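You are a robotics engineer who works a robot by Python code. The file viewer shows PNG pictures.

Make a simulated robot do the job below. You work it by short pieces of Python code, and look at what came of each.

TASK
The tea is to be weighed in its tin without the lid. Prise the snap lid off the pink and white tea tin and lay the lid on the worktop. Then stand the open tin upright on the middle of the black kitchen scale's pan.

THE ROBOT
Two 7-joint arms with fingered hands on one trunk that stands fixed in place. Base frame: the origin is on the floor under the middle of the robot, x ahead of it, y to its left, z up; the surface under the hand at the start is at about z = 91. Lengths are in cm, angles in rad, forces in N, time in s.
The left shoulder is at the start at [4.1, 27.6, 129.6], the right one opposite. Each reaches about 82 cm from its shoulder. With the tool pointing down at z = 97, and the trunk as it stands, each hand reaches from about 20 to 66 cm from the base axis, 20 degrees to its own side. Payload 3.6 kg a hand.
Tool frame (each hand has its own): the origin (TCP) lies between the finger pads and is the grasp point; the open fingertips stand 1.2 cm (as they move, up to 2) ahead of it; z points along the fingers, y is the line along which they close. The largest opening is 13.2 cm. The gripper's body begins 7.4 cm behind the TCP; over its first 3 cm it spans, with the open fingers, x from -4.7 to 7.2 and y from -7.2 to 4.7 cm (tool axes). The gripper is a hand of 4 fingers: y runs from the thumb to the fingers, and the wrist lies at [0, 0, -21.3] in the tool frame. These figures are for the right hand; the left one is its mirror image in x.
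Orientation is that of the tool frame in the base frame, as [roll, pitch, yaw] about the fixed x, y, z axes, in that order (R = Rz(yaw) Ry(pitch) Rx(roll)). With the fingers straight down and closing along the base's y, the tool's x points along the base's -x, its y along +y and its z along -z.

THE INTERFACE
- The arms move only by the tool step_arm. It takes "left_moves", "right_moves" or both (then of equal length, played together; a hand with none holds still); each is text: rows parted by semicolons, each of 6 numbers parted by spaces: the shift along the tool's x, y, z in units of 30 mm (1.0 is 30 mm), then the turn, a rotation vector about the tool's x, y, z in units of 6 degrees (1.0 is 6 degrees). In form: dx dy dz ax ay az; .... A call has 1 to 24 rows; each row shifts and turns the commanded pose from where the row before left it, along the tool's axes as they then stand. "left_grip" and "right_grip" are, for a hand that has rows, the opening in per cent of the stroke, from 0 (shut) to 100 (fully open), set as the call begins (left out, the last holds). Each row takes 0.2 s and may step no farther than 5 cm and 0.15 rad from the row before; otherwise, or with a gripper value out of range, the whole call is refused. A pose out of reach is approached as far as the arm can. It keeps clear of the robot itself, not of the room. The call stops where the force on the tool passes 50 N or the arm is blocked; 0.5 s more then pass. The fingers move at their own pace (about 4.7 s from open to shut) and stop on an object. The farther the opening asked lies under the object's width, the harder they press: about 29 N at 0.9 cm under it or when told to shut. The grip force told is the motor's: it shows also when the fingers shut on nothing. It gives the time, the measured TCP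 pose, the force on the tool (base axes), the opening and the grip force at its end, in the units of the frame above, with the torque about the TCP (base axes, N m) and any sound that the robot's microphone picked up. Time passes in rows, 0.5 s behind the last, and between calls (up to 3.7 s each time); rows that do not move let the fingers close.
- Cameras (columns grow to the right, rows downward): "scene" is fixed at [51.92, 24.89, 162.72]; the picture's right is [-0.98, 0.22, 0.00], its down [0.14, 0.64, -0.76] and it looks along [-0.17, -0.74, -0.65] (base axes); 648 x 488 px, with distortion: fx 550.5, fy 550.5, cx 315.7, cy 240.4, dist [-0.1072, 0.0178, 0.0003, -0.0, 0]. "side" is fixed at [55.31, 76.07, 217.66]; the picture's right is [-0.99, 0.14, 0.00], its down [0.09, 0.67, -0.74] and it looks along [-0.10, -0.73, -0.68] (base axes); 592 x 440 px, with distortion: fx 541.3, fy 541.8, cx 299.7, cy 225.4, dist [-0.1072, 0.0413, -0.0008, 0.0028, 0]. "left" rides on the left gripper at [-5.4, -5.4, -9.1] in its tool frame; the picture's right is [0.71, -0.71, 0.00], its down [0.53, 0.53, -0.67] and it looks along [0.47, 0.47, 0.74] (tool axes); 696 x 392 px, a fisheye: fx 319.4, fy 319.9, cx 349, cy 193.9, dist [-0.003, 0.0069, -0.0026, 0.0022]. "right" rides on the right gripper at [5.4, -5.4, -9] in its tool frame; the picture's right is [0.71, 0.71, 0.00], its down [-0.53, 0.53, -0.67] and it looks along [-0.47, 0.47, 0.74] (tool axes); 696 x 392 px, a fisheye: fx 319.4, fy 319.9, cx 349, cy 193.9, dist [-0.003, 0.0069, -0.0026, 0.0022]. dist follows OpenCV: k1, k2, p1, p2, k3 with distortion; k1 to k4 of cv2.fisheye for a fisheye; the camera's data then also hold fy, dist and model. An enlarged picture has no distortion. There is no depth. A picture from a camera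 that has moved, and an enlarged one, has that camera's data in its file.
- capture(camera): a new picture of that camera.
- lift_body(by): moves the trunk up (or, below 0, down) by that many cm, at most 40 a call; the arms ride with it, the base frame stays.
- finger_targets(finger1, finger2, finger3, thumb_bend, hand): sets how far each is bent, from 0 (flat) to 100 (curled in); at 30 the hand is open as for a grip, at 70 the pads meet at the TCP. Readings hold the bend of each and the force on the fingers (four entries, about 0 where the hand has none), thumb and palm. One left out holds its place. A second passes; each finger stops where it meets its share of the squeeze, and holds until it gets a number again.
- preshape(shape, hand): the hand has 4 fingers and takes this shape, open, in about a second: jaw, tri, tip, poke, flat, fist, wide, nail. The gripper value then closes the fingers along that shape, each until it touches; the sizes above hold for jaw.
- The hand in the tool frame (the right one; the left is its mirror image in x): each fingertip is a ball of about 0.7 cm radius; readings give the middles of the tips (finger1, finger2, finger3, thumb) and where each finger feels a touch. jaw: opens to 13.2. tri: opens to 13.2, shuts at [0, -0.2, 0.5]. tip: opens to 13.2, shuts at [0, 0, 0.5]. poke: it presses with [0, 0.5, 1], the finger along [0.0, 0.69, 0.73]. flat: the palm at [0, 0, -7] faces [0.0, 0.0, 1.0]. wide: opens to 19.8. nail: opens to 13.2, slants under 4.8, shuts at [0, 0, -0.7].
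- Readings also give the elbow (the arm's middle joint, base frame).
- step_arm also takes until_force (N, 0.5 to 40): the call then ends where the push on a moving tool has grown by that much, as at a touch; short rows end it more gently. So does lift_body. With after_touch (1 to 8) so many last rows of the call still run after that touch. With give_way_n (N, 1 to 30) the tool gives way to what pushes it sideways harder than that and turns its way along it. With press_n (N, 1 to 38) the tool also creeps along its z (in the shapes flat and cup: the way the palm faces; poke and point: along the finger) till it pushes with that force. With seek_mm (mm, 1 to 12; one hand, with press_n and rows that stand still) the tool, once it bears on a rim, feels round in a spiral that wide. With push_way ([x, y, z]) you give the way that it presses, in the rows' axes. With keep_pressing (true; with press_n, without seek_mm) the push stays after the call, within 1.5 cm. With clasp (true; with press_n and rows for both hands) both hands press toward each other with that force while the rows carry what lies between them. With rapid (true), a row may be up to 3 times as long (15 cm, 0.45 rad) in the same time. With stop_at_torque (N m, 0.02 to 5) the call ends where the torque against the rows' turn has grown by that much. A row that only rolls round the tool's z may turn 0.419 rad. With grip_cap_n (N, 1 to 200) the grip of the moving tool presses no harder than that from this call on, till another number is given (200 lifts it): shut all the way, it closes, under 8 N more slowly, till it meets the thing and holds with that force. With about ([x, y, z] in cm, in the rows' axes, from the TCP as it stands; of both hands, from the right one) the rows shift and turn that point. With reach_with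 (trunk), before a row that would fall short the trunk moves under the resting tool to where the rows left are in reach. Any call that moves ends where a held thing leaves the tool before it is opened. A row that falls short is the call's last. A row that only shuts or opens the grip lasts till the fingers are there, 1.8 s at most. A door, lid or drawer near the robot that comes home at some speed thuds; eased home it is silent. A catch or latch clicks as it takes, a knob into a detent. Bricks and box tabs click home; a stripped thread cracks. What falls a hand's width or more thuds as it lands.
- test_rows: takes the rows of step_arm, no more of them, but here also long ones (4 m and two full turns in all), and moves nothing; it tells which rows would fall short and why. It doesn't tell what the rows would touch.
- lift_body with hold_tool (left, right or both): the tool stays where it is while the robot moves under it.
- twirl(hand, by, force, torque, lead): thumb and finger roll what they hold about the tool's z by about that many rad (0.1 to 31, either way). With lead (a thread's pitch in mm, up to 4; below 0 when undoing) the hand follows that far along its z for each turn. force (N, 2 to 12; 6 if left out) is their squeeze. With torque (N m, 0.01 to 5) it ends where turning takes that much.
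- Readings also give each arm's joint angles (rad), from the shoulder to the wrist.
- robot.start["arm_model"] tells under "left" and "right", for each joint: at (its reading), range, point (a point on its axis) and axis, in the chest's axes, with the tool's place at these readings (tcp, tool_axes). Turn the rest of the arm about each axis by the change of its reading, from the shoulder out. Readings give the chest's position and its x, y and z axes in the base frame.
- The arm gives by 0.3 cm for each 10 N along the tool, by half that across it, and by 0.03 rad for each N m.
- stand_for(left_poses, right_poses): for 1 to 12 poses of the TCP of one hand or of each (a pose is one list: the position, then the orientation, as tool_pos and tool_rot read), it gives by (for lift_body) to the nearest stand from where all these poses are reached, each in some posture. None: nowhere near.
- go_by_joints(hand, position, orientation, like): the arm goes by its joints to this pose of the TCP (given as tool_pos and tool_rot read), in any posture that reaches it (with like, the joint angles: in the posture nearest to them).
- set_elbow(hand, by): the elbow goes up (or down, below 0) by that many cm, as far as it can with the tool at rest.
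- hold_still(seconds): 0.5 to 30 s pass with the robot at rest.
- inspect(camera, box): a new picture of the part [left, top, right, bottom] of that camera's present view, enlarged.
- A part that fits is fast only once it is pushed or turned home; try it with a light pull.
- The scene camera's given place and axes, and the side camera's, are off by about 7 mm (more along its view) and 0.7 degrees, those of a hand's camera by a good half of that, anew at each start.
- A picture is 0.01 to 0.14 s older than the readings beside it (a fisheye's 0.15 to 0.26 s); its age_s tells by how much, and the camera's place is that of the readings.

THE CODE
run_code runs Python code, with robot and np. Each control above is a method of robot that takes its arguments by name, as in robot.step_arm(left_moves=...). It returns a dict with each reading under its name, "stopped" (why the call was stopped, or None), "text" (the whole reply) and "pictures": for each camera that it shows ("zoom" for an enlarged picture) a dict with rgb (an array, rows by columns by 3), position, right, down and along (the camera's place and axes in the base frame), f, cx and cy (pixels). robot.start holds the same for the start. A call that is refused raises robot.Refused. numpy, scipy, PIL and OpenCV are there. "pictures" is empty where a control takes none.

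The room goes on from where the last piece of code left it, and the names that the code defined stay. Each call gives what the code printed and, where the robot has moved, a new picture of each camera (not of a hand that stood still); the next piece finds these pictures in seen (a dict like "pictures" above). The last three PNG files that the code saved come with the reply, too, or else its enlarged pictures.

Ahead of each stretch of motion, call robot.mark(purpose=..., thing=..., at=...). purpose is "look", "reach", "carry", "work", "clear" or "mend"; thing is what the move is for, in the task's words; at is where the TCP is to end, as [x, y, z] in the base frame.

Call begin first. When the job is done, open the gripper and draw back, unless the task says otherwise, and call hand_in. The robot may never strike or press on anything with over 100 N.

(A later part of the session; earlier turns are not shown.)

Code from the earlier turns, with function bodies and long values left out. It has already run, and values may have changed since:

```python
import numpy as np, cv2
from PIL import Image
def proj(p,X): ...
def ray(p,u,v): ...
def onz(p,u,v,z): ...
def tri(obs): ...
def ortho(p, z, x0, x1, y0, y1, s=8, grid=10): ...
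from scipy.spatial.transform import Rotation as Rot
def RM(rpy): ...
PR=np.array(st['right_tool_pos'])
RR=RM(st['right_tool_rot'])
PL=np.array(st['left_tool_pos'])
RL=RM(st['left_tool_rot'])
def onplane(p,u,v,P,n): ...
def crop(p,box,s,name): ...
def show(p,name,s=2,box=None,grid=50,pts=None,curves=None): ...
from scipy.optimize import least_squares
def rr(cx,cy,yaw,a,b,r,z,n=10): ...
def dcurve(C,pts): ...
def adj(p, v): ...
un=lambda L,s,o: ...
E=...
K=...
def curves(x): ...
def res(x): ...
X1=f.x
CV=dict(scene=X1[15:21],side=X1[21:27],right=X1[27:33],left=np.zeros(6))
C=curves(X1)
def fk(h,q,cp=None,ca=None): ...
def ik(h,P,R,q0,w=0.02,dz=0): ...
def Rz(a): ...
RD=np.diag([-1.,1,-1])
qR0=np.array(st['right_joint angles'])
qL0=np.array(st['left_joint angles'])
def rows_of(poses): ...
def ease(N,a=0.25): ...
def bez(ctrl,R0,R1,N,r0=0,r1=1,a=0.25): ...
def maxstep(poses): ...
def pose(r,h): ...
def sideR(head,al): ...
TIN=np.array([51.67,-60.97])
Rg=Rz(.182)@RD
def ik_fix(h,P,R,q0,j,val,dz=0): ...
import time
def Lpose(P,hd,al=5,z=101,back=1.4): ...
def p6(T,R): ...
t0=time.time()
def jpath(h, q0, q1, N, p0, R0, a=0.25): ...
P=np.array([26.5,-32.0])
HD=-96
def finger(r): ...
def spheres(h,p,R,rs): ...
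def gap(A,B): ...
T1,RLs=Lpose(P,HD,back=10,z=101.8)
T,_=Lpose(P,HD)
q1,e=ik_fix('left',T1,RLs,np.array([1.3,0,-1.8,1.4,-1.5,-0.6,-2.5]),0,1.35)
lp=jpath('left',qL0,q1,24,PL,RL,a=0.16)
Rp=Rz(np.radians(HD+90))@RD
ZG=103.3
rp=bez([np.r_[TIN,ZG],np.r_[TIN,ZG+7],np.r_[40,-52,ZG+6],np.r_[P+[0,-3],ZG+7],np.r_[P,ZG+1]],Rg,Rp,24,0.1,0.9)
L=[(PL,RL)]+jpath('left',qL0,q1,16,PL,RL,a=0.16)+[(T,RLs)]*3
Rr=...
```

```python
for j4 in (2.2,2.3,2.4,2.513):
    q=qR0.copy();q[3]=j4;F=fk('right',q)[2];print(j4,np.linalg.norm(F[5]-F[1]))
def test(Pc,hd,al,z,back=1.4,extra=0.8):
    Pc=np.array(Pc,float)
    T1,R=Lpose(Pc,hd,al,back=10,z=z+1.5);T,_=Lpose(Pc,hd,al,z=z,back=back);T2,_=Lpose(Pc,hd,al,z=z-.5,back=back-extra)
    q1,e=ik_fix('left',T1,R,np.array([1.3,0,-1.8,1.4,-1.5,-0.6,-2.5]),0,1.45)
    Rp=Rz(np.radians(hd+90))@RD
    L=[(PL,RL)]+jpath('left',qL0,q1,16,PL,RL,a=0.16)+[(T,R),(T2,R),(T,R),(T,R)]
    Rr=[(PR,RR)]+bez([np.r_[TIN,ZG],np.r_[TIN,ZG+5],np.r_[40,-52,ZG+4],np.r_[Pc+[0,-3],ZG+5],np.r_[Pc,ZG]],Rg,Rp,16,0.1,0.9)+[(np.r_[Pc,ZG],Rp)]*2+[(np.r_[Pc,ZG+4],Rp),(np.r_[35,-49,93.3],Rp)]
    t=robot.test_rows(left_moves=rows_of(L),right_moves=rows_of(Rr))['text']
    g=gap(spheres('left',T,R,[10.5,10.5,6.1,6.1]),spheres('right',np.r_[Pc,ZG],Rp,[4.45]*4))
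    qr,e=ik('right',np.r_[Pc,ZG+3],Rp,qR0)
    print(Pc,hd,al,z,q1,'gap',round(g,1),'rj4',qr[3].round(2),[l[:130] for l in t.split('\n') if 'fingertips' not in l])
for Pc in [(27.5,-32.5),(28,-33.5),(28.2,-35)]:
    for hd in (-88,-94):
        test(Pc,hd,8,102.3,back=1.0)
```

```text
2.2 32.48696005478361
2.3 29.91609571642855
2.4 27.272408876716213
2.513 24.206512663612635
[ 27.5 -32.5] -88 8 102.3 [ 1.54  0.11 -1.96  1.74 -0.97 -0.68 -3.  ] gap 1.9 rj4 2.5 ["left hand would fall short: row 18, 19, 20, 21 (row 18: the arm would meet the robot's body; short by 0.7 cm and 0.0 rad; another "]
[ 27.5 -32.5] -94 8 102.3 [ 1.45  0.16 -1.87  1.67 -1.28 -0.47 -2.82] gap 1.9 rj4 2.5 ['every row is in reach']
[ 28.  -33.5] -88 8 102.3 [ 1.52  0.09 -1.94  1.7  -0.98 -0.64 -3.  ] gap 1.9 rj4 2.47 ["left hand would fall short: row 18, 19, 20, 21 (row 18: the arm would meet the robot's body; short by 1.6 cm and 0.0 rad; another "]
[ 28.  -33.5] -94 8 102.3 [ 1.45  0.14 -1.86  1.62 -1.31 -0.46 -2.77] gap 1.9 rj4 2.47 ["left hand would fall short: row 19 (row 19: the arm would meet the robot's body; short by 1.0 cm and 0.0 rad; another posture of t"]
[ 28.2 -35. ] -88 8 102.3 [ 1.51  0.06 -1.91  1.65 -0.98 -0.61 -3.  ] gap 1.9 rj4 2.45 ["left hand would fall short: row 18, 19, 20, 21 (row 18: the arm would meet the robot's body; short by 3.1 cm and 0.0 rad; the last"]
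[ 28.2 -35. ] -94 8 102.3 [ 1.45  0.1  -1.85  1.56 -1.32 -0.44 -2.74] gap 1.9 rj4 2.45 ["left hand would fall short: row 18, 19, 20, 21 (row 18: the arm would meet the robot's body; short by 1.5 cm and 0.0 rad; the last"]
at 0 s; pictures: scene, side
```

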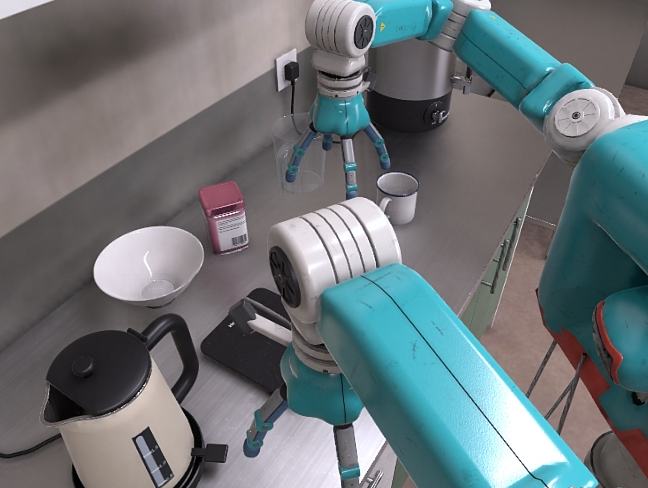

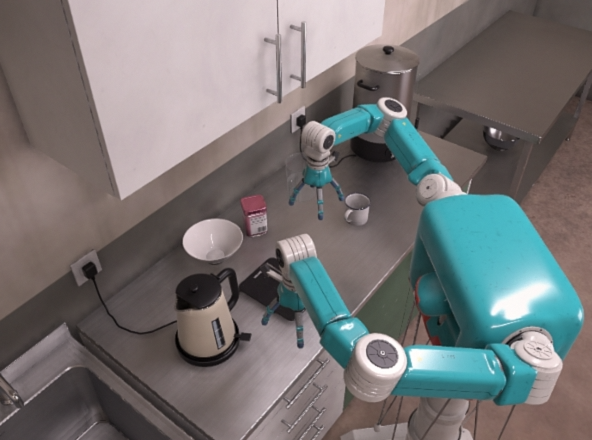

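```python
def test(Pc,hd,al,z,back=2.0,extra=2,j1=1.3,verbose=False):
    Pc=np.array(Pc,float)
    T1,R=Lpose(Pc,hd,al,back=10,z=z+1.0);T,_=Lpose(Pc,hd,al,z=z,back=back);T2,_=Lpose(Pc,hd,al,z=z-1.5,back=back-extra)
    q1,e=ik_fix('left',T1,R,np.array([1.3,0,-1.8,1.4,-1.5,-0.6,-2.5]),0,j1)
    q2,e=ik('left',T,R,q1)
    Rp=Rz(np.radians(hd+90))@RD
    L=[(PL,RL)]+jpath('left',qL0,q1,16,PL,RL,a=0.16)+[(T,R),(T2,R),(T,R),(T,R)]
    Rr=[(PR,RR)]+bez([np.r_[TIN,ZG],np.r_[TIN,ZG+8],np.r_[41,-40,ZG+5],np.r_[Pc+[-1,-2],ZG+9],np.r_[Pc,ZG]],Rg,Rp,16,0.1,0.9)+[(np.r_[Pc,ZG],Rp)]*2+[(np.r_[Pc,ZG+4],Rp),(np.r_[30,-39,93.3],Rp)]
    t=robot.test_rows(left_moves=rows_of(L),right_moves=rows_of(Rr))['text']
    g=gap(spheres('left',T,R,[10.5,10.5,6.1,6.1]),spheres('right',np.r_[Pc,ZG],Rp,[4.45]*4))
    qr,e=ik('right',np.r_[Pc,ZG+3],Rp,qR0)
    print(Pc,hd,al,z,q1,q2,'gap',round(g,1),'r',qr,maxstep(L[:18]),[l[:130] for l in t.split('\n') if 'fingertips' not in l])
    if verbose:
      for (p,R),(p2,R2) in list(zip(L,Rr))[1:18]:
        A=spheres('left',p,R,[10.5]*4);B=spheres('right',p2,R2,[4.45]*4)
        print(p,'low',round((A[:,2]-A[:,3]).min(),1),'kettle',round((np.hypot(A[:,0]-68.5,A[:,1]+17.5)-A[:,3]-9).min(),1),p2,'gap',round(gap(A,B),1))
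for hd in (-62,-68,-74,-80): test((45.5,-12),hd,6,101,verbose=hd==-74)
```

```text
[ 45.5 -12. ] -62 6 101 [ 1.44  0.57 -2.14  1.94 -1.03 -0.97 -3.  ] [ 1.44  0.37 -2.06  1.68 -0.93 -0.87 -2.96] gap 2.8 r [ 1.23  0.62 -0.99  1.68 -1.77  1.77  2.31] (np.float64(3.3051712574701537), 0.23648268768107217) ['every row is in reach']
[ 45.5 -12. ] -68 6 101 [ 1.3   0.68 -1.95  1.88 -1.25 -0.69 -2.93] [ 1.31  0.45 -1.88  1.63 -1.18 -0.63 -2.9 ] gap 2.8 r [ 1.22  0.62 -0.98  1.68 -1.77  1.77  2.41] (np.float64(2.848512248909717), 0.2211007394864737) ['every row is in reach']
[ 45.5 -12. ] -74 6 101 [ 1.3   0.7  -1.92  1.79 -1.55 -0.6  -2.64] [ 1.3   0.47 -1.86  1.56 -1.48 -0.55 -2.63] gap 2.8 r [ 1.22  0.61 -0.98  1.68 -1.78  1.78  2.51] (np.float64(2.778085245806588), 0.20096069906995453) ['every row is in reach']
[ 45.32  -0.62 117.5 ] low 118.7 kettle 8.7 [ 51.67 -60.97 103.3 ] gap 43.3
[ 45.54  -0.89 116.99] low 118.0 kettle 8.7 [ 51.65 -60.93 103.86] gap 43.2
[ 46.16  -1.66 115.49] low 115.9 kettle 8.5 [ 51.34 -60.28 105.37] gap 42.4
[ 47.07  -2.86 113.15] low 112.6 kettle 6.9 [ 50.46 -58.13 106.95] gap 40.4
[ 47.79  -3.96 110.97] low 109.7 kettle 5.3 [ 49.19 -54.56 108.07] gap 36.5
[ 48.29  -4.9  108.99] low 106.8 kettle 4.6 [ 47.93 -50.28 108.75] gap 32.5
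[ 48.55  -5.67 107.25] low 103.7 kettle 4.9 [ 46.86 -45.9  109.13] gap 28.9
[ 48.58  -6.26 105.73] low 100.9 kettle 5.9 [ 45.99 -41.47 109.35] gap 24.8
[ 48.37  -6.64 104.44] low 98.3 kettle 7.6 [ 45.31 -37.   109.44] gap 19.9
[ 47.95  -6.79 103.41] low 96.2 kettle 8.5 [ 44.82 -32.51 109.4 ] gap 15.4
[ 47.33  -6.7  102.61] low 94.5 kettle 8.1 [ 44.51 -28.   109.23] gap 11.2
[ 46.55  -6.35 102.06] low 93.4 kettle 8.5 [ 44.41 -23.5  108.84] gap 7.4
[ 45.64  -5.72 101.75] low 92.9 kettle 9.7 [ 44.53 -19.04 108.1 ] gap 4.5
[ 44.64  -4.79 101.66] low 92.9 kettle 11.6 [ 44.85 -15.31 106.87] gap 4.1
[ 43.6   -3.58 101.78] low 93.4 kettle 14.2 [ 45.21 -13.03 105.26] gap 6.2
[ 42.96  -2.7  101.94] low 93.9 kettle 15.9 [ 45.43 -12.16 103.84] gap 7.8
[ 42.74  -2.39 102.  ] low 94.1 kettle 16.6 [ 45.5 -12.  103.3] gap 8.2
[ 45.5 -12. ] -80 6 101 [ 1.3   0.7  -1.9   1.68 -1.9  -0.58 -2.29] [ 1.29  0.47 -1.83  1.47 -1.84 -0.52 -2.3 ] gap 2.8 r [ 1.22  0.61 -0.97  1.68 -1.78  1.78  2.62] (np.float64(2.9484262046207075), 0.1941280757378013) ['every row is in reach']
at 0 s; pictures: scene, side
```

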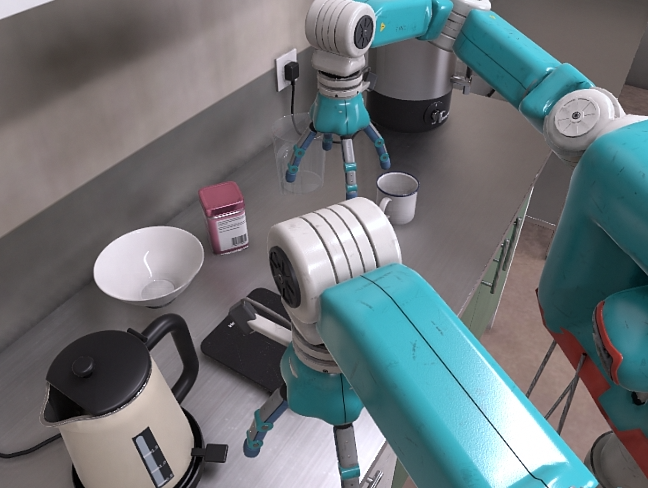

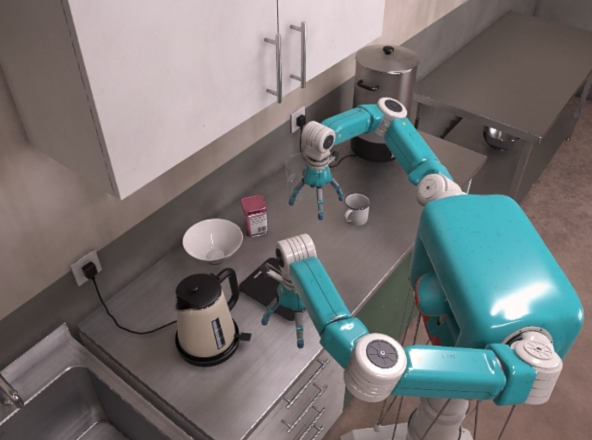

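```python
P=np.array([45.8,-12.0]);HD=-74;AL=6
T1,RLs=Lpose(P,HD,AL,back=11,z=102)
q1,e=ik_fix('left',T1,RLs,np.array([1.3,0.7,-1.9,1.8,-1.5,-0.6,-2.6]),0,1.3)
lp=jpath('left',qL0,q1,24,PL,RL,a=0.2)
rp=bez([PR,np.r_[43,-52,116],np.r_[TIN,113],np.r_[TIN,107.5]],RR,Rg,24,0,0.85,a=0.3)
print(maxstep(lp),maxstep(rp))
t=robot.test_rows(left_moves=rows_of(lp),right_moves=rows_of(rp))['text'];print(t)
assert t.startswith('every')
robot.mark(purpose='reach',thing='pink and white tea tin',at=[51.7,-61.0,103.2])
r=robot.step_arm(left_moves=rows_of(lp),right_moves=rows_of(rp),right_grip=82)
print(r['text']);print(lp[-1][0],Rot.from_matrix(lp[-1][1]).as_euler('xyz'))
CL=lp[-1];CR=rp[-1]
```

```text
(np.float64(1.827241077904159), 0.14036074015675687) (np.float64(1.7458723672695422), 0.012699635409816546)
every row is in reach
left fingertips at the last pose, as now bent (base frame): [[37.9, -4.0, 107.1], [47.9, -1.1, 107.2], [47.6, -0.1, 96.9], [37.7, -3.0, 96.9]]
right fingertips at the last pose, as now bent (base frame): [[44.4, -62.3, 107.0], [50.2, -53.9, 107.1], [58.6, -59.7, 107.0], [52.9, -68.2, 107.0]]
clock: 6.5
left_tool_pos: [42.61, -1.54, 102.04]
left_tool_rot: [1.717, 0.783, 0.384]
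left_contact_force: [0.2, -0.4, 1.4]
left_wrist_torque: [-0.01, -0.03, 0.03]
left_finger_gap: 13.19
left_grip_force: 0.2
left_shape: jaw
left_bend: [30.0, 30.0, 30.0, 30.0]
left_finger forces: [0.0, 0.0, 0.0, 0.0, 0.1, 0.1]
left_fingertips: [[-7.34, 0.0, 0.49], [0.01, 7.3, 0.42], [7.3, -0.09, 0.52], [0.01, -7.31, 0.57]]
left_joint angles: [0.998, 0.773, -1.531, 1.815, -1.88, -0.286, -2.517]
left_elbow: [28.42, 43.61, 116.38]
right_tool_pos: [51.53, -61.04, 107.38]
right_tool_rot: [3.139, 0.002, -2.959]
right_contact_force: [-1.0, 0.7, 0.3]
right_wrist_torque: [-0.04, -0.01, 0.0]
right_finger_gap: 10.84
right_grip_force: 0.0
right_shape: jaw
right_bend: [37.0, 37.0, 37.0, 38.0]
right_finger forces: [0.0, 0.0, 0.0, 0.0, 0.1, 0.0]
right_fingertips: [[6.16, -0.04, 0.63], [0.0, 6.11, 0.55], [-6.12, 0.02, 0.64], [0.05, -6.03, 0.64]]
right_joint angles: [1.066, 1.155, -0.737, 0.756, -1.812, 1.682, 1.162]
right_elbow: [24.1, -51.89, 126.47]
left joints allow a turn about the tool's z of: [1.222, -5.585]
right joints allow a turn about the tool's z of: [1.92, -4.189]
trunk travel left (down, up): [-54.9, 12.6]
chest position: [0.09, -0.07, 127.12]
chest axes: [[1.0, -0.0001, -0.0051], [0.0001, 1.0, 0.0], [0.0051, 0.0, 1.0]]
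[ 42.77  -1.43 102.  ] [1.72 0.78 0.38]
at 7 s; pictures: scene, right, left, side
```

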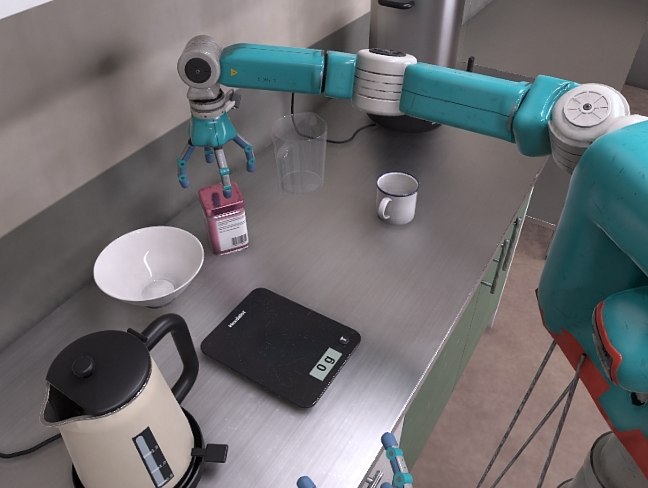

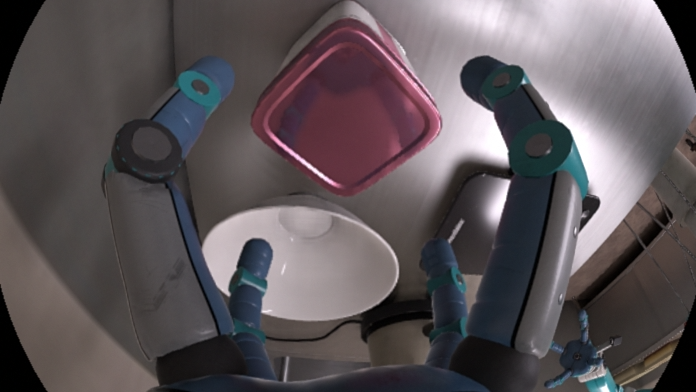

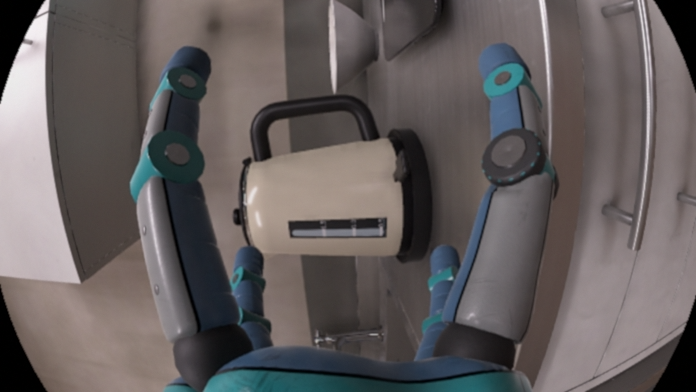

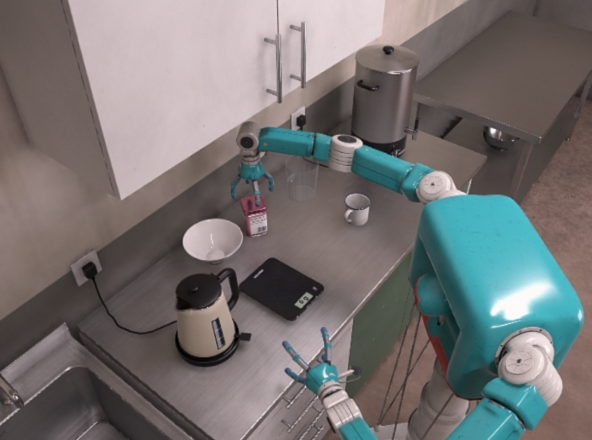

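```python
S1=dict(seen);r1=r
a=robot.inspect(camera='scene',box=[160,100,280,260]);Z1=a['pictures']['zoom']
b=robot.inspect(camera='scene',box=[190,275,375,420]);Z1s=b['pictures']['zoom']
p,R=pose(r,'right');W=p+np.array(r['right_fingertips'])@R.T
c=adj(S1['right'],CV['right'])
show(c,'a.png',3,(150,0,550,300),0,curves=[C['top'],C['lb']],pts=proj(c,W))
c=adj(Z1,CV['scene']);show(c,'b.png',2,None,0,pts=proj(c,W))
show(adj(Z1s,CV['scene']),'c.png',2,None,0,curves=[C['scale']])
```

```text
at 7 s; pictures: a.png, b.png, c.png
```

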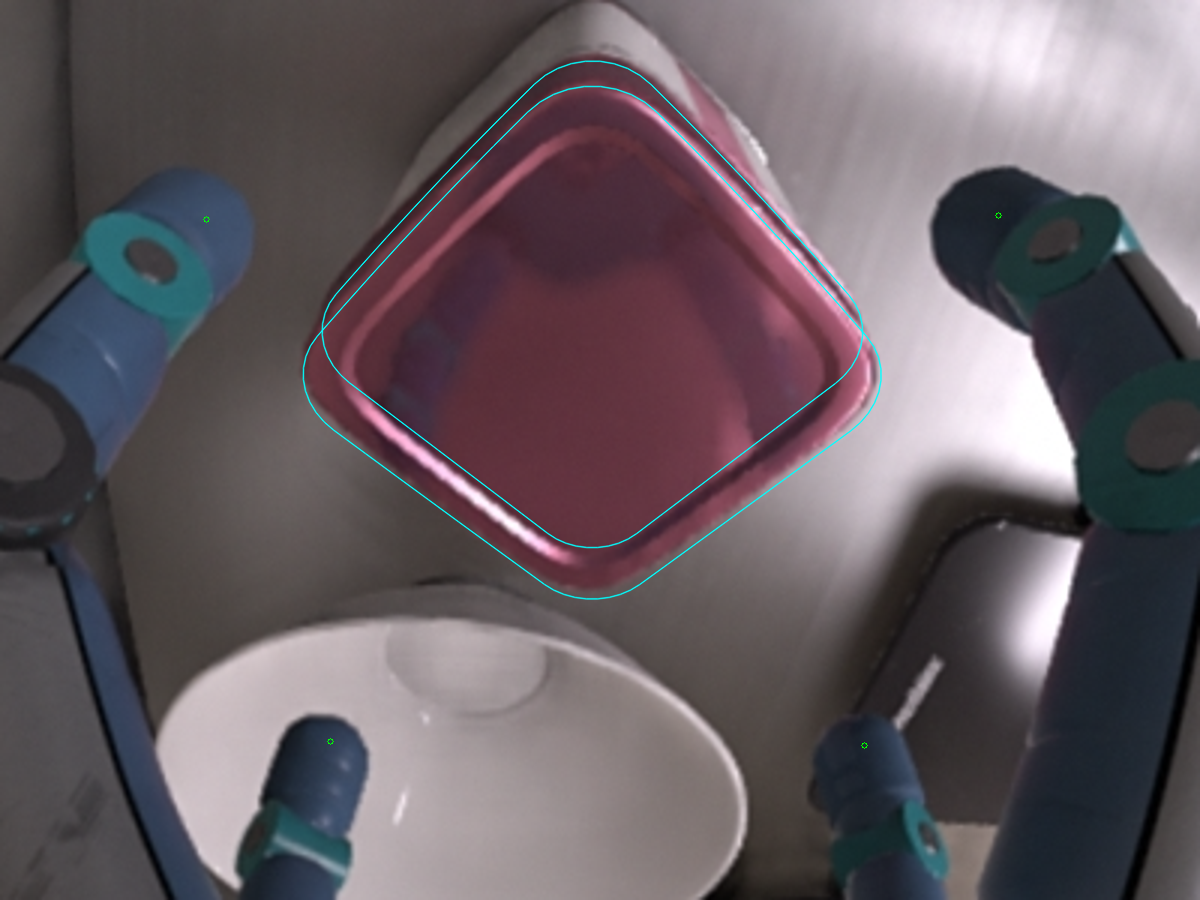

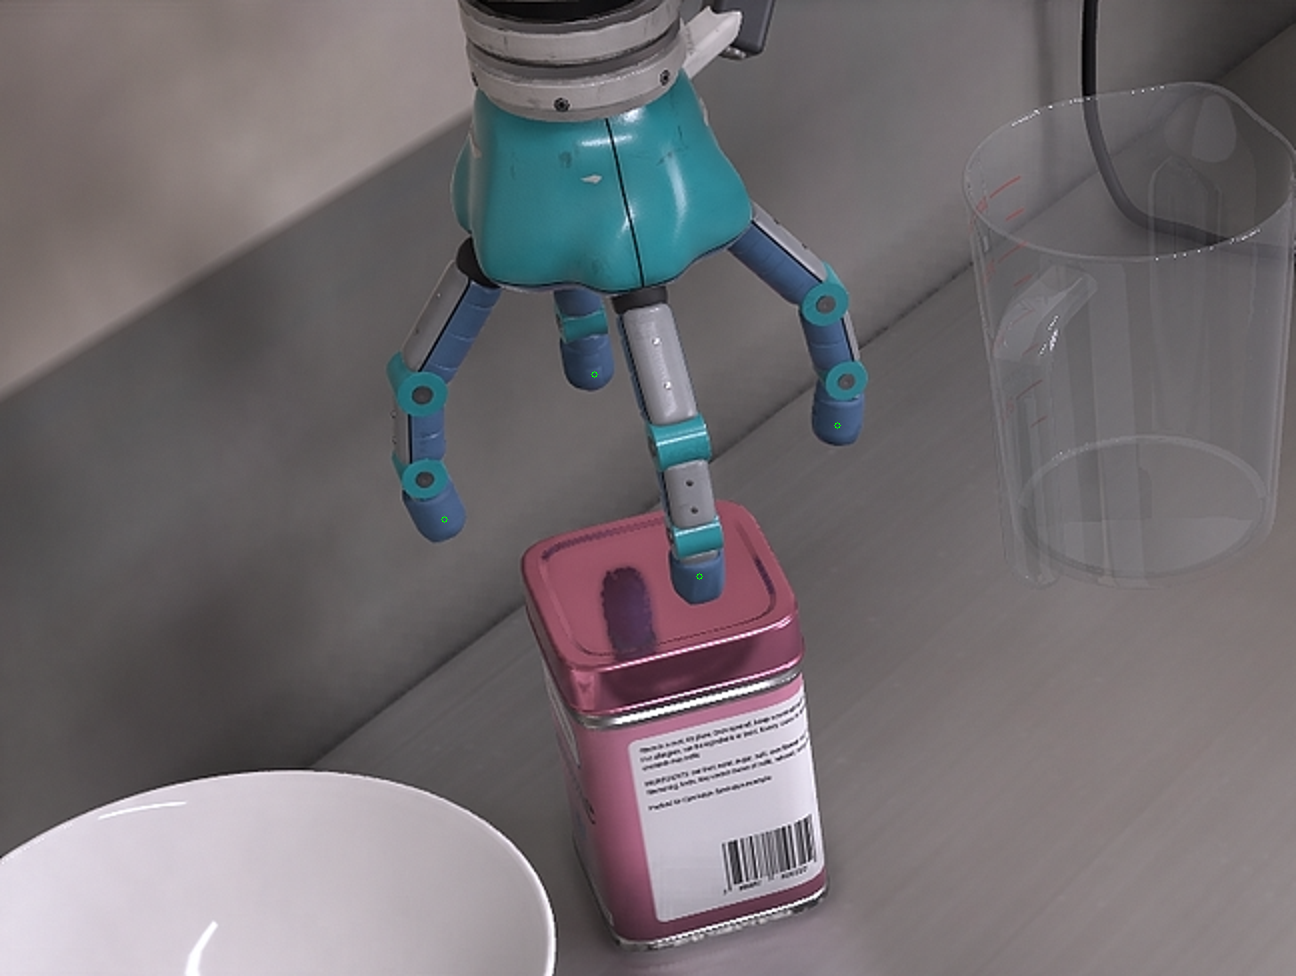

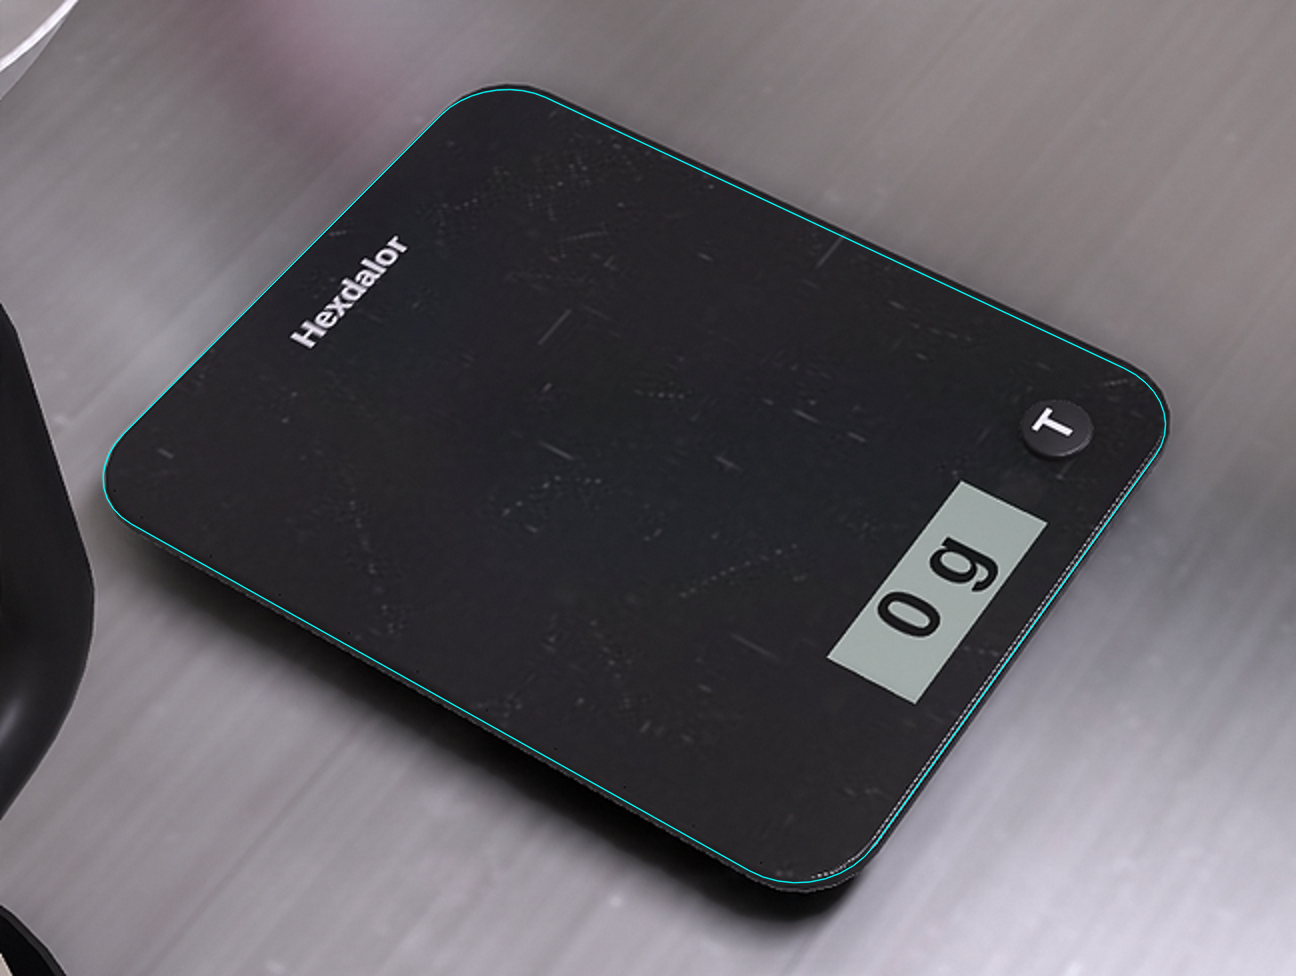

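```python
u3=lambda L:un(L,3,(150,0));u2=lambda L:un(L,2,(0,0))
E+= [('right',S1['right'],'top',u3([(303,372),(320,415),(400,480),(500,549),(560,584),(590,590),(630,582),(700,535),(800,460),(860,410),(877,372)])),
('right',S1['right'],'lb',u3([(590,52),(545,68),(480,130),(400,212),(330,290),(640,68),(700,125),(780,210),(850,295)])),
('scene',Z1s,'scale',u2([(510,83),(560,94),(800,213),(1120,358),(1168,415),(1160,456),(1000,680),(880,845),(800,884),(600,787),(300,618),(130,523),(103,478),(125,430),(280,273),(445,107)]))]
K+=[('scene',Z1,W[0],u2([(837,422)])[0],1.2),('scene',Z1,W[1],u2([(699,579)])[0],1.2),('scene',Z1,W[2],u2([(441,518)])[0],1.2),('scene',Z1,W[3],u2([(590,368)])[0],1.2),
('right',S1['right'],W[0],u3([(995,230)])[0],1.5),('right',S1['right'],W[1],u3([(862,755)])[0],1.5),('right',S1['right'],W[2],u3([(325,755)])[0],1.5),('right',S1['right'],W[3],u3([(192,230)])[0],1.5)]
f=least_squares(res,X1,loss='soft_l1');X1=f.x
sd=np.sqrt(np.diag(np.linalg.inv(f.jac.T@f.jac)))
for n_,v,s in zip('cx,cy,yaw,a,b,r,z0,H,sk,sx,sy,syaw,sa,sb,sh'.split(','),X1,sd): print(n_,round(v,3),round(s,3))
print(X1[15:].reshape(3,6).round(4).tolist(),np.sqrt(np.mean(f.fun**2)))
CV=dict(scene=X1[15:21],side=X1[21:27],right=X1[27:33],left=np.zeros(6));C=curves(X1)
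c=adj(Z1,CV['scene'])
for nm,uv,dy in [('f1 dip',(845,381),0.8),('f1 pip',(825,304),0.9),('f3 dip',(425,480),.8),('f3 pip',(422,395),.9)]:
    print(nm,(onplane(c,*u2([uv])[0],p+dy*R[:,1],R[:,1])-p)@R)
```

```text
cx 51.606 0.034
cy -61.087 0.044
yaw 0.176 0.007
a 7.57 0.041
b 7.551 0.039
r 1.339 0.068
z0 91.062 0.073
H 11.574 0.051
sk 1.725 0.039
sx 45.804 0.06
sy -31.971 0.065
syaw -0.789 0.003
sa 21.894 0.065
sb 16.816 0.053
sh 1.746 0.084
[[-0.0248, -0.2366, 0.1814, 0.0046, -0.0084, 0.0094], [-0.2377, 0.1179, -0.6027, -0.0001, 0.001, -0.0064], [-0.0369, -0.2917, 0.0727, 0.0074, 0.0033, 0.0025]] 0.8490520586790619
f1 dip [ 6.4   0.8  -1.31]
f1 pip [ 6.01  0.9  -4.14]
f3 dip [-6.46  0.8  -1.26]
f3 pip [-6.07  0.9  -4.13]
at 7 s; pictures: none, as the robot has not moved
```

```python
def brief(r,hs=('right',)):
    print('t',r['clock'],'stopped:',r['stopped'])
    for l in r['text'].split('\n'):
        if any(l.startswith(h) for h in hs):
            if not any(k in l for k in('elbow','joints allow','shape')): print(' ',l)
        elif not l.startswith(('left','right','trunk','chest','clock')): print(' ',l)
ZERO='0 0 0 0 0 0'
def still(n): return '; '.join([ZERO]*n)
Z0=91.06;TIN=np.array([51.6,-61.09]);ZG=102.35;Rg=Rz(0.176)@RD
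p,R=pose(r,'right')
rp=bez([p,np.r_[TIN,ZG]],R,Rg,7,a=0.35)
r=robot.step_arm(right_moves=rows_of(rp),right_grip=68);brief(r)
r=robot.step_arm(right_moves=ZERO,right_grip=0);brief(r)
```

```text
t 8.4 stopped: None
  right_tool_pos: [51.58, -60.76, 102.42]
  right_tool_rot: [-3.14, -0.003, -2.964]
  right_contact_force: [0.1, 0.0, -0.5]
  right_wrist_torque: [0.02, 0.04, 0.01]
  right_finger_gap: 9.03
  right_grip_force: 0.1
  right_bend: [42.0, 43.0, 43.0, 43.0]
  right_finger forces: [0.0, 0.0, 0.0, 0.0, 0.0, 0.0]
  right_fingertips: [[5.27, 0.05, 0.52], [0.05, 5.17, 0.52], [-5.21, -0.02, 0.61], [-0.02, -5.17, 0.6]]
  right_joint angles: [0.998, 1.11, -0.749, 0.73, -1.815, 1.59, 1.161]
t 10.2 stopped: None
  right_tool_pos: [51.57, -60.81, 102.44]
  right_tool_rot: [-3.14, -0.003, -2.964]
  right_contact_force: [1.2, -0.8, -1.0]
  right_mean force: [-0.03, -0.1, -0.04]
  right_wrist_torque: [0.01, -0.03, 0.0]
  right_finger_gap: 7.53
  right_grip_force: 29.2
  right_bend: [47.0, 49.0, 48.0, 47.0]
  right_finger forces: [25.6, 25.1, 25.3, 0.0, 27.6, 0.1]
  right_fingertips: [[4.36, -0.04, 0.55], [-0.03, 4.31, 0.46], [-4.45, 0.0, 0.45], [0.1, -4.49, 0.47]]
  right_touch: [[4.14, 0.02, 0.5], [-0.04, 3.88, 0.43], [-4.16, -0.06, 0.52], [-0.05, -4.2, 0.52]]
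  right_joint angles: [0.997, 1.112, -0.749, 0.731, -1.815, 1.592, 1.162]
at 10 s; pictures: scene, right, side
```

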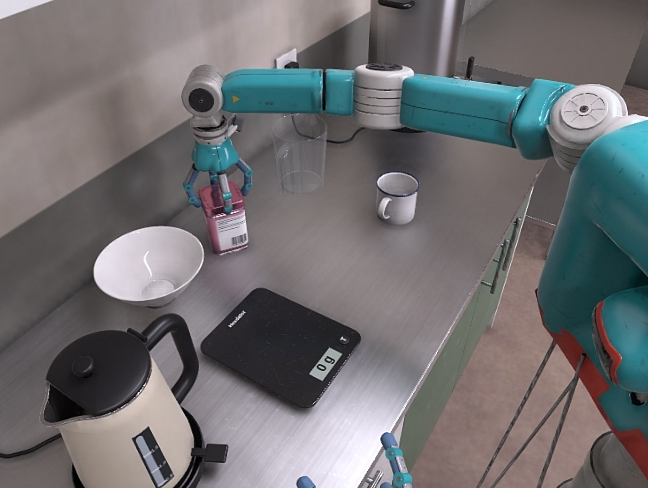

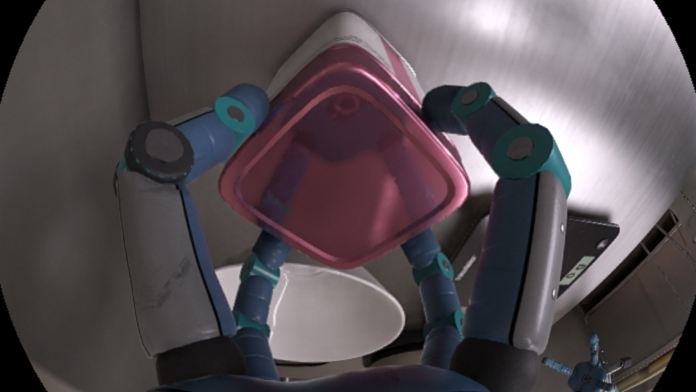

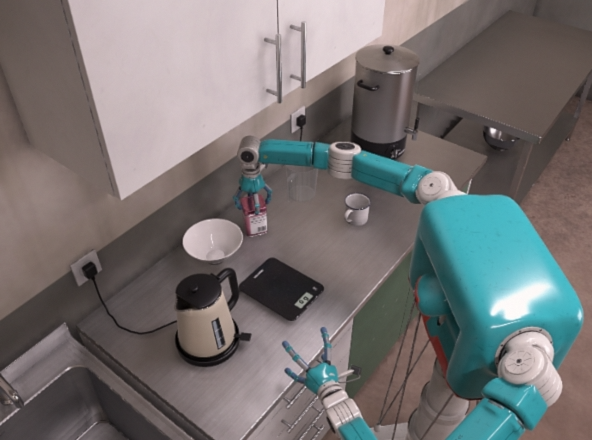

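```python
rG=r;SG=dict(seen)
a=robot.inspect(camera='scene',box=[180,160,270,260])
b=robot.inspect(camera='side',box=[215,180,300,245])
sd_=adj(seen['side'],CV['side']);sc_=adj(seen['scene'],CV['scene'])
Image.fromarray(np.hstack([ortho(sd_,Z0,20,80,-55,10,9),ortho(sc_,Z0,20,80,-55,10,9)])).save('o.png')
show(a['pictures']['zoom'],'a.png',1.5,None,0)
show(b['pictures']['zoom'],'b.png',1.5,None,0)
```

```text
at 10 s; pictures: o.png, a.png, b.png
```

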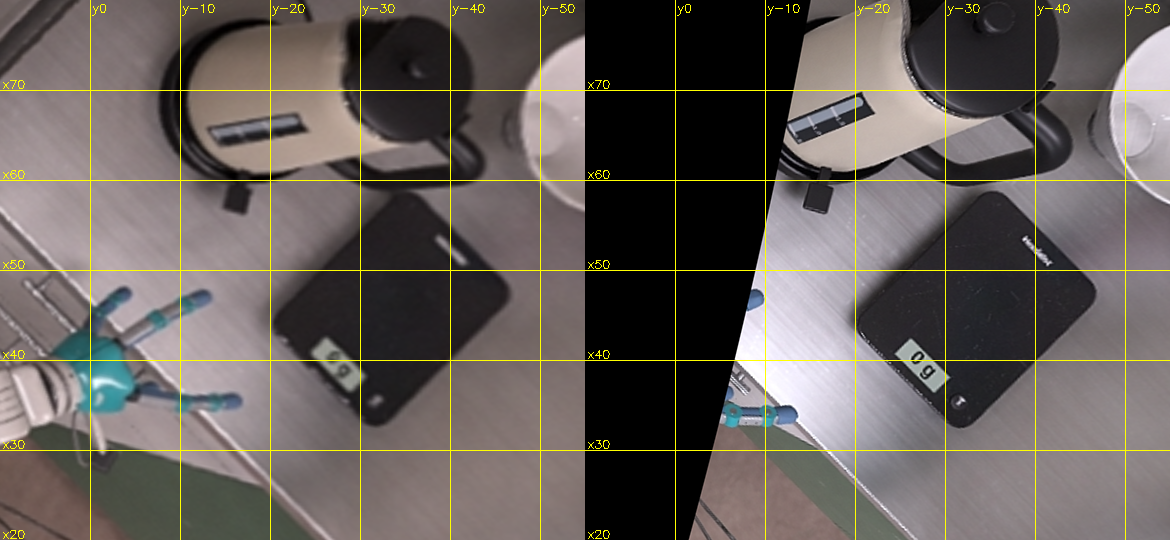

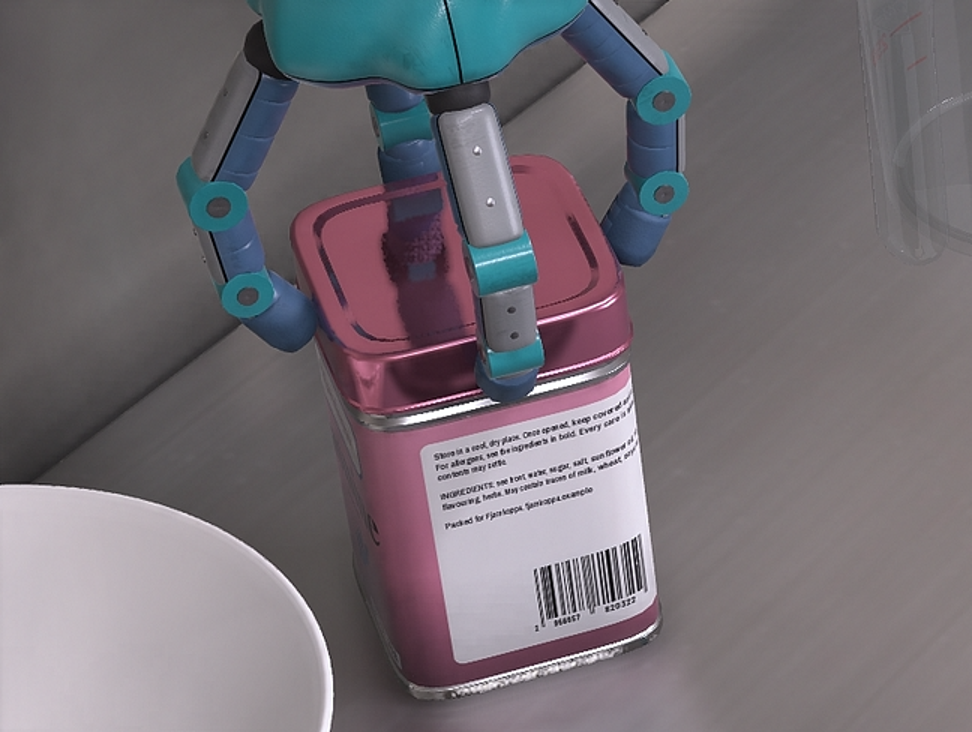

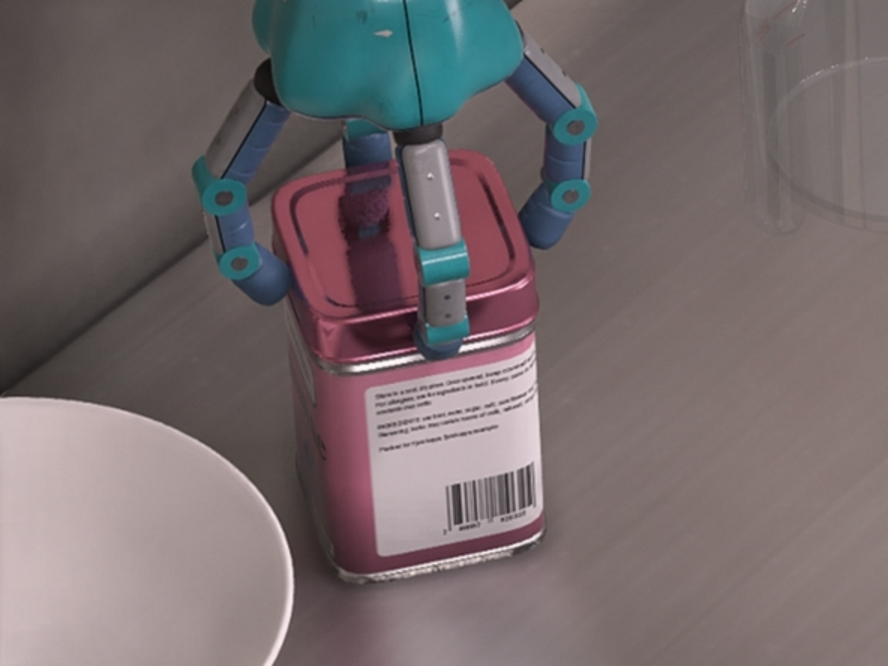

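```python
P=np.array([46.8,-11.8]);Rp=Rz(np.radians(HD+90))@RD
p,R=pose(r,'right');ZG=p[2]
Rp_act=Rz(np.radians(HD+90)-0.177)@R   # keeps the tin as upright as it stood
rp=bez([p,p+[0,0,6.5],[46,-46,ZG+3.5],[44,-28,ZG+3.5],np.r_[P+[-.2,-.5],ZG+7],np.r_[P,ZG+0.9]],R,Rp_act,22,0.1,0.9,a=0.33)
print(np.array([q[0] for q in rp]),maxstep(rp))
t=robot.test_rows(right_moves=rows_of(rp))['text'];print(t);assert t.startswith('every')
robot.mark(purpose='carry',thing='tea tin, to where the left hand can hold it',at=[46.8,-11.8,102.4])
r=robot.step_arm(right_moves=rows_of(rp));brief(r)
```

```text
[[ 51.57 -60.81 102.44]
 [ 51.57 -60.8  102.69]
 [ 51.51 -60.66 103.41]
 [ 51.29 -60.   104.41]
 [ 50.83 -58.6  105.3 ]
 [ 50.23 -56.56 105.9 ]
 [ 49.53 -53.97 106.28]
 [ 48.8  -50.86 106.5 ]
 [ 48.08 -47.35 106.63]
 [ 47.46 -43.83 106.69]
 [ 46.94 -40.29 106.73]
 [ 46.53 -36.73 106.77]
 [ 46.22 -33.17 106.8 ]
 [ 46.01 -29.59 106.84]
 [ 45.91 -26.02 106.86]
 [ 45.91 -22.44 106.83]
 [ 46.02 -19.24 106.7 ]
 [ 46.2  -16.55 106.43]
 [ 46.41 -14.4  105.94]
 [ 46.61 -12.86 105.2 ]
 [ 46.74 -12.06 104.28]
 [ 46.79 -11.83 103.58]
 [ 46.8  -11.8  103.34]] (np.float64(3.578998471125949), 0.008665886009486116)
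every row is in reach
right fingertips at the last pose, as now bent (base frame): [[42.7, -13.2, 102.9], [45.8, -8.0, 102.9], [51.1, -10.8, 102.9], [48.2, -16.4, 102.9]]
t 15.1 stopped: None
  right_tool_pos: [46.93, -12.09, 103.5]
  right_tool_rot: [3.136, -0.006, -2.863]
  right_contact_force: [0.9, 0.2, -2.6]
  right_wrist_torque: [-0.01, -0.01, 0.02]
  right_finger_gap: 7.51
  right_grip_force: 29.0
  right_bend: [47.0, 49.0, 48.0, 47.0]
  right_finger forces: [26.9, 25.4, 26.4, 0.0, 27.5, 0.0]
  right_fingertips: [[4.36, -0.04, 0.55], [-0.03, 4.31, 0.46], [-4.45, 0.0, 0.45], [0.1, -4.49, 0.47]]
  right_touch: [[4.1, 0.01, 0.51], [-0.07, 3.97, 0.48], [-4.07, 0.07, 0.42], [0.05, -4.26, 0.52]]
  right_joint angles: [1.208, 0.602, -1.019, 1.609, -1.806, 1.717, 2.461]
at 15 s; pictures: scene, right, side
```

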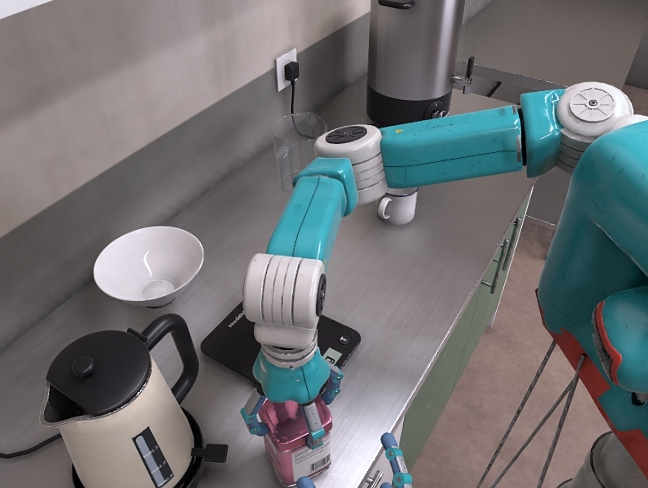

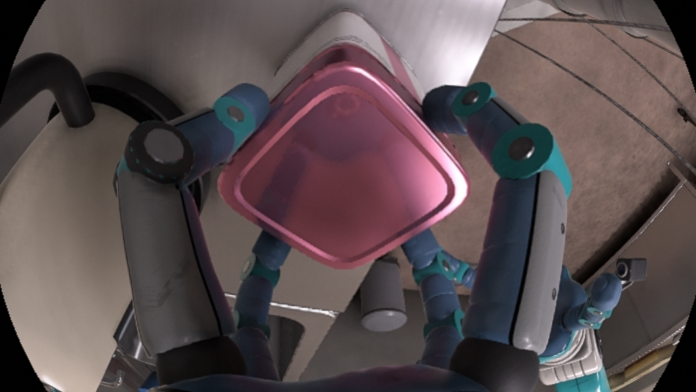

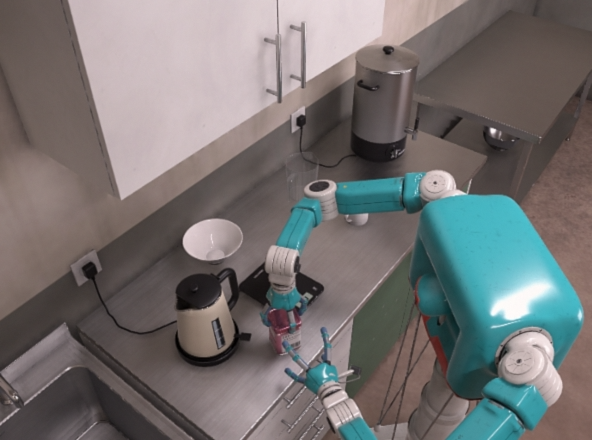

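```python
def finger(r):
    base=np.array([3.4,-7.9])
    if r>7.4:
        return np.array([base,[7.0,-5.2],[9.2,-3.3],[10.5,-1.9]])
    dip=[np.interp(r,[4.4,6.1,7.3],[5.55,6.43,6.95]),np.interp(r,[4.4,6.1,7.3],[-1.1,-1.28,-1.35])]
    return np.array([base,[6.0,-4.1],dip,[r,0.55]])
pr,Rr_=pose(r,'right');pl,Rl=pose(r,'left')
Pt=(pr+Rr_@np.array([-.04,-.09,0]))[:2];print(Pt)
SC=np.array([45.80,-31.97])
B=spheres('right',np.r_[pr[:2],ZG],Rr_,[4.4]*4)
for al in (0,3,6):
  for a_ in (5.5,7.3):
    for off in (0.5,1.0):
        al_=np.radians(al)
        back=off+0.55*np.cos(al_)-4.3*np.sin(al_);z=Z0+a_+4.3*np.cos(al_)+.55*np.sin(al_)
        T,R=Lpose(Pt,HD,al,z=z,back=back)
        print(al,a_,off,'gap',round(gap(spheres('left',T,R,[10.5,10.5,6.1,6.1]),B),2))
T,R=Lpose(Pt,HD,3,z=102.7,back=1.2)
for hd in (-74,-66,-58):
    Ts,Rs=Lpose(SC+[.5,-.5],hd,3,z=104.4,back=1.2)
    L=[(pl,Rl),(T,R),(T,R),(T,R),(T+[0,0,3.5],R),(Ts+[0,0,1.8],Rs),(Ts,Rs),(Ts-[0,0,.6],Rs)]
    Rr=[(pr,Rr_),(pr-[0,0,1],Rr_),(pr+[0,0,3],Rr_)]+[(np.array([30,-41,94.]),Rr_)]*5
    print(hd,robot.test_rows(left_moves=rows_of(L),right_moves=rows_of(Rr))['text'].split('\n')[0],ik('left',Ts,Rs,np.array(r['left_joint angles'])))
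```

```text
[ 46.99 -12.17]
0 5.5 0.5 gap 1.41
0 5.5 1.0 gap 1.9
0 7.3 0.5 gap 1.05
0 7.3 1.0 gap 1.55
3 5.5 0.5 gap 0.93
3 5.5 1.0 gap 1.43
3 7.3 0.5 gap 0.61
3 7.3 1.0 gap 1.11
6 5.5 0.5 gap 0.43
6 5.5 1.0 gap 0.92
6 7.3 0.5 gap 0.23
6 7.3 1.0 gap 0.72
-74 left hand would fall short: row 6, 7 (row 6: the arm would meet the robot's body; short by 1.7 cm and 0.0 rad; the last pose is in reach with the trunk moved by -25.0 cm; with reach_with the robot looks for a place from which the rows are in reach) (array([ 1.27, -0.18, -1.55,  0.78, -1.89, -0.31, -2.25]), np.float64(0.009920218888819004))
-66 left hand would fall short: row 5, 6, 7 (row 5: the arm would meet the robot's body; short by 1.1 cm and 0.0 rad; the last pose is in reach with the trunk moved by -25.0 cm; with reach_with the robot looks for a place from which the rows are in reach) (array([ 1.23, -0.18, -1.51,  0.89, -1.2 , -0.33, -3.  ]), np.float64(0.009633260996090768))
-58 left hand would fall short: row 5, 6, 7 (row 5: the arm would meet the robot's body; short by 4.1 cm and 0.052 rad; the last pose is in reach with the trunk moved by -25.0 cm; with reach_with the robot looks for a place from which the rows are in reach) (array([ 1.49, -0.25, -1.89,  0.93, -0.64, -0.67, -3.  ]), np.float64(0.010254157583400442))
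at 15 s; pictures: scene, side
```

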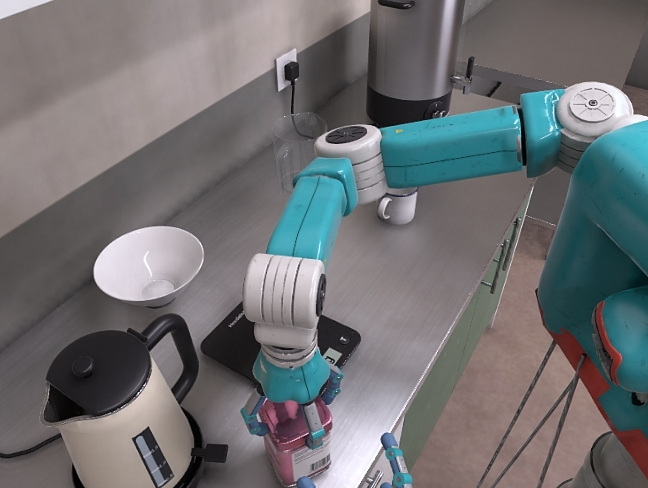

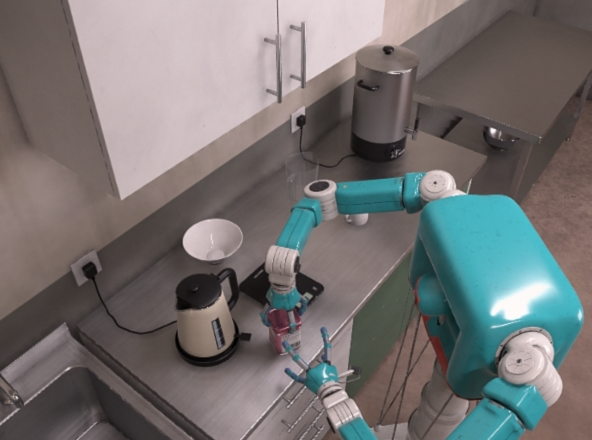

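```python
Rup=Rz(np.radians(HD+90)-0.177)@pose(rG,'right')[1]
rp=bez([pr,pr-[0,0,0.8]],Rr_,Rup,3,a=0.2)
rp+=[(rp[-1][0]-[0,0,0.1*k],Rup) for k in range(1,7)]
r=robot.step_arm(right_moves=rows_of(rp),until_force=3);brief(r)
robot.mark(purpose='reach',thing="tea tin's body",at=[46.6,-10.8,100.2])
r=robot.preshape(shape='wide',hand='left');brief(r,('left',))
```

```text
t 17.3 stopped: stopped in row 9 (right hand): the force on the tool changed by as much as was asked; the commanded pose now lies on the row's line, as far along as the tool got
  right_tool_pos: [46.81, -12.13, 102.45]
  right_tool_rot: [-3.135, -0.001, -2.865]
  right_contact_force: [-0.9, -0.1, -0.7]
  right_wrist_torque: [-0.01, 0.01, 0.02]
  right_finger_gap: 7.53
  right_grip_force: 29.3
  right_bend: [47.0, 49.0, 48.0, 46.0]
  right_finger forces: [26.8, 26.0, 26.2, 0.0, 27.0, 0.1]
  right_fingertips: [[4.36, -0.04, 0.55], [-0.03, 4.31, 0.46], [-4.45, 0.0, 0.45], [0.1, -4.49, 0.47]]
  right_touch: [[4.04, -0.07, 0.5], [-0.02, 3.88, 0.52], [-4.11, 0.01, 0.43], [0.03, -4.35, 0.52]]
  right_joint angles: [1.196, 0.595, -1.038, 1.606, -1.829, 1.705, 2.461]
  stopped in row 9 (right hand): the force on the tool changed by as much as was asked; the commanded pose now lies on the row's line, as far along as the tool got
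t 18.2 stopped: None
  left_tool_pos: [42.64, -1.54, 102.02]
  left_tool_rot: [1.716, 0.783, 0.383]
  left_contact_force: [-1.0, 0.0, 1.7]
  left_wrist_torque: [0.0, 0.03, 0.04]
  left_finger_gap: 19.54
  left_grip_force: 0.1
  left_bend: [0.0, 0.0, 0.0, 5.0]
  left_finger forces: [0.0, 0.1, 0.0, 0.0, 0.0, 0.0]
  left_fingertips: [[-10.42, 0.03, -1.66], [-0.03, 10.41, -1.74], [10.44, -0.01, -1.7], [-0.03, -10.43, -1.7]]
  left_joint angles: [0.998, 0.773, -1.531, 1.813, -1.881, -0.286, -2.517]
at 18 s; pictures: scene, right, left, side
```

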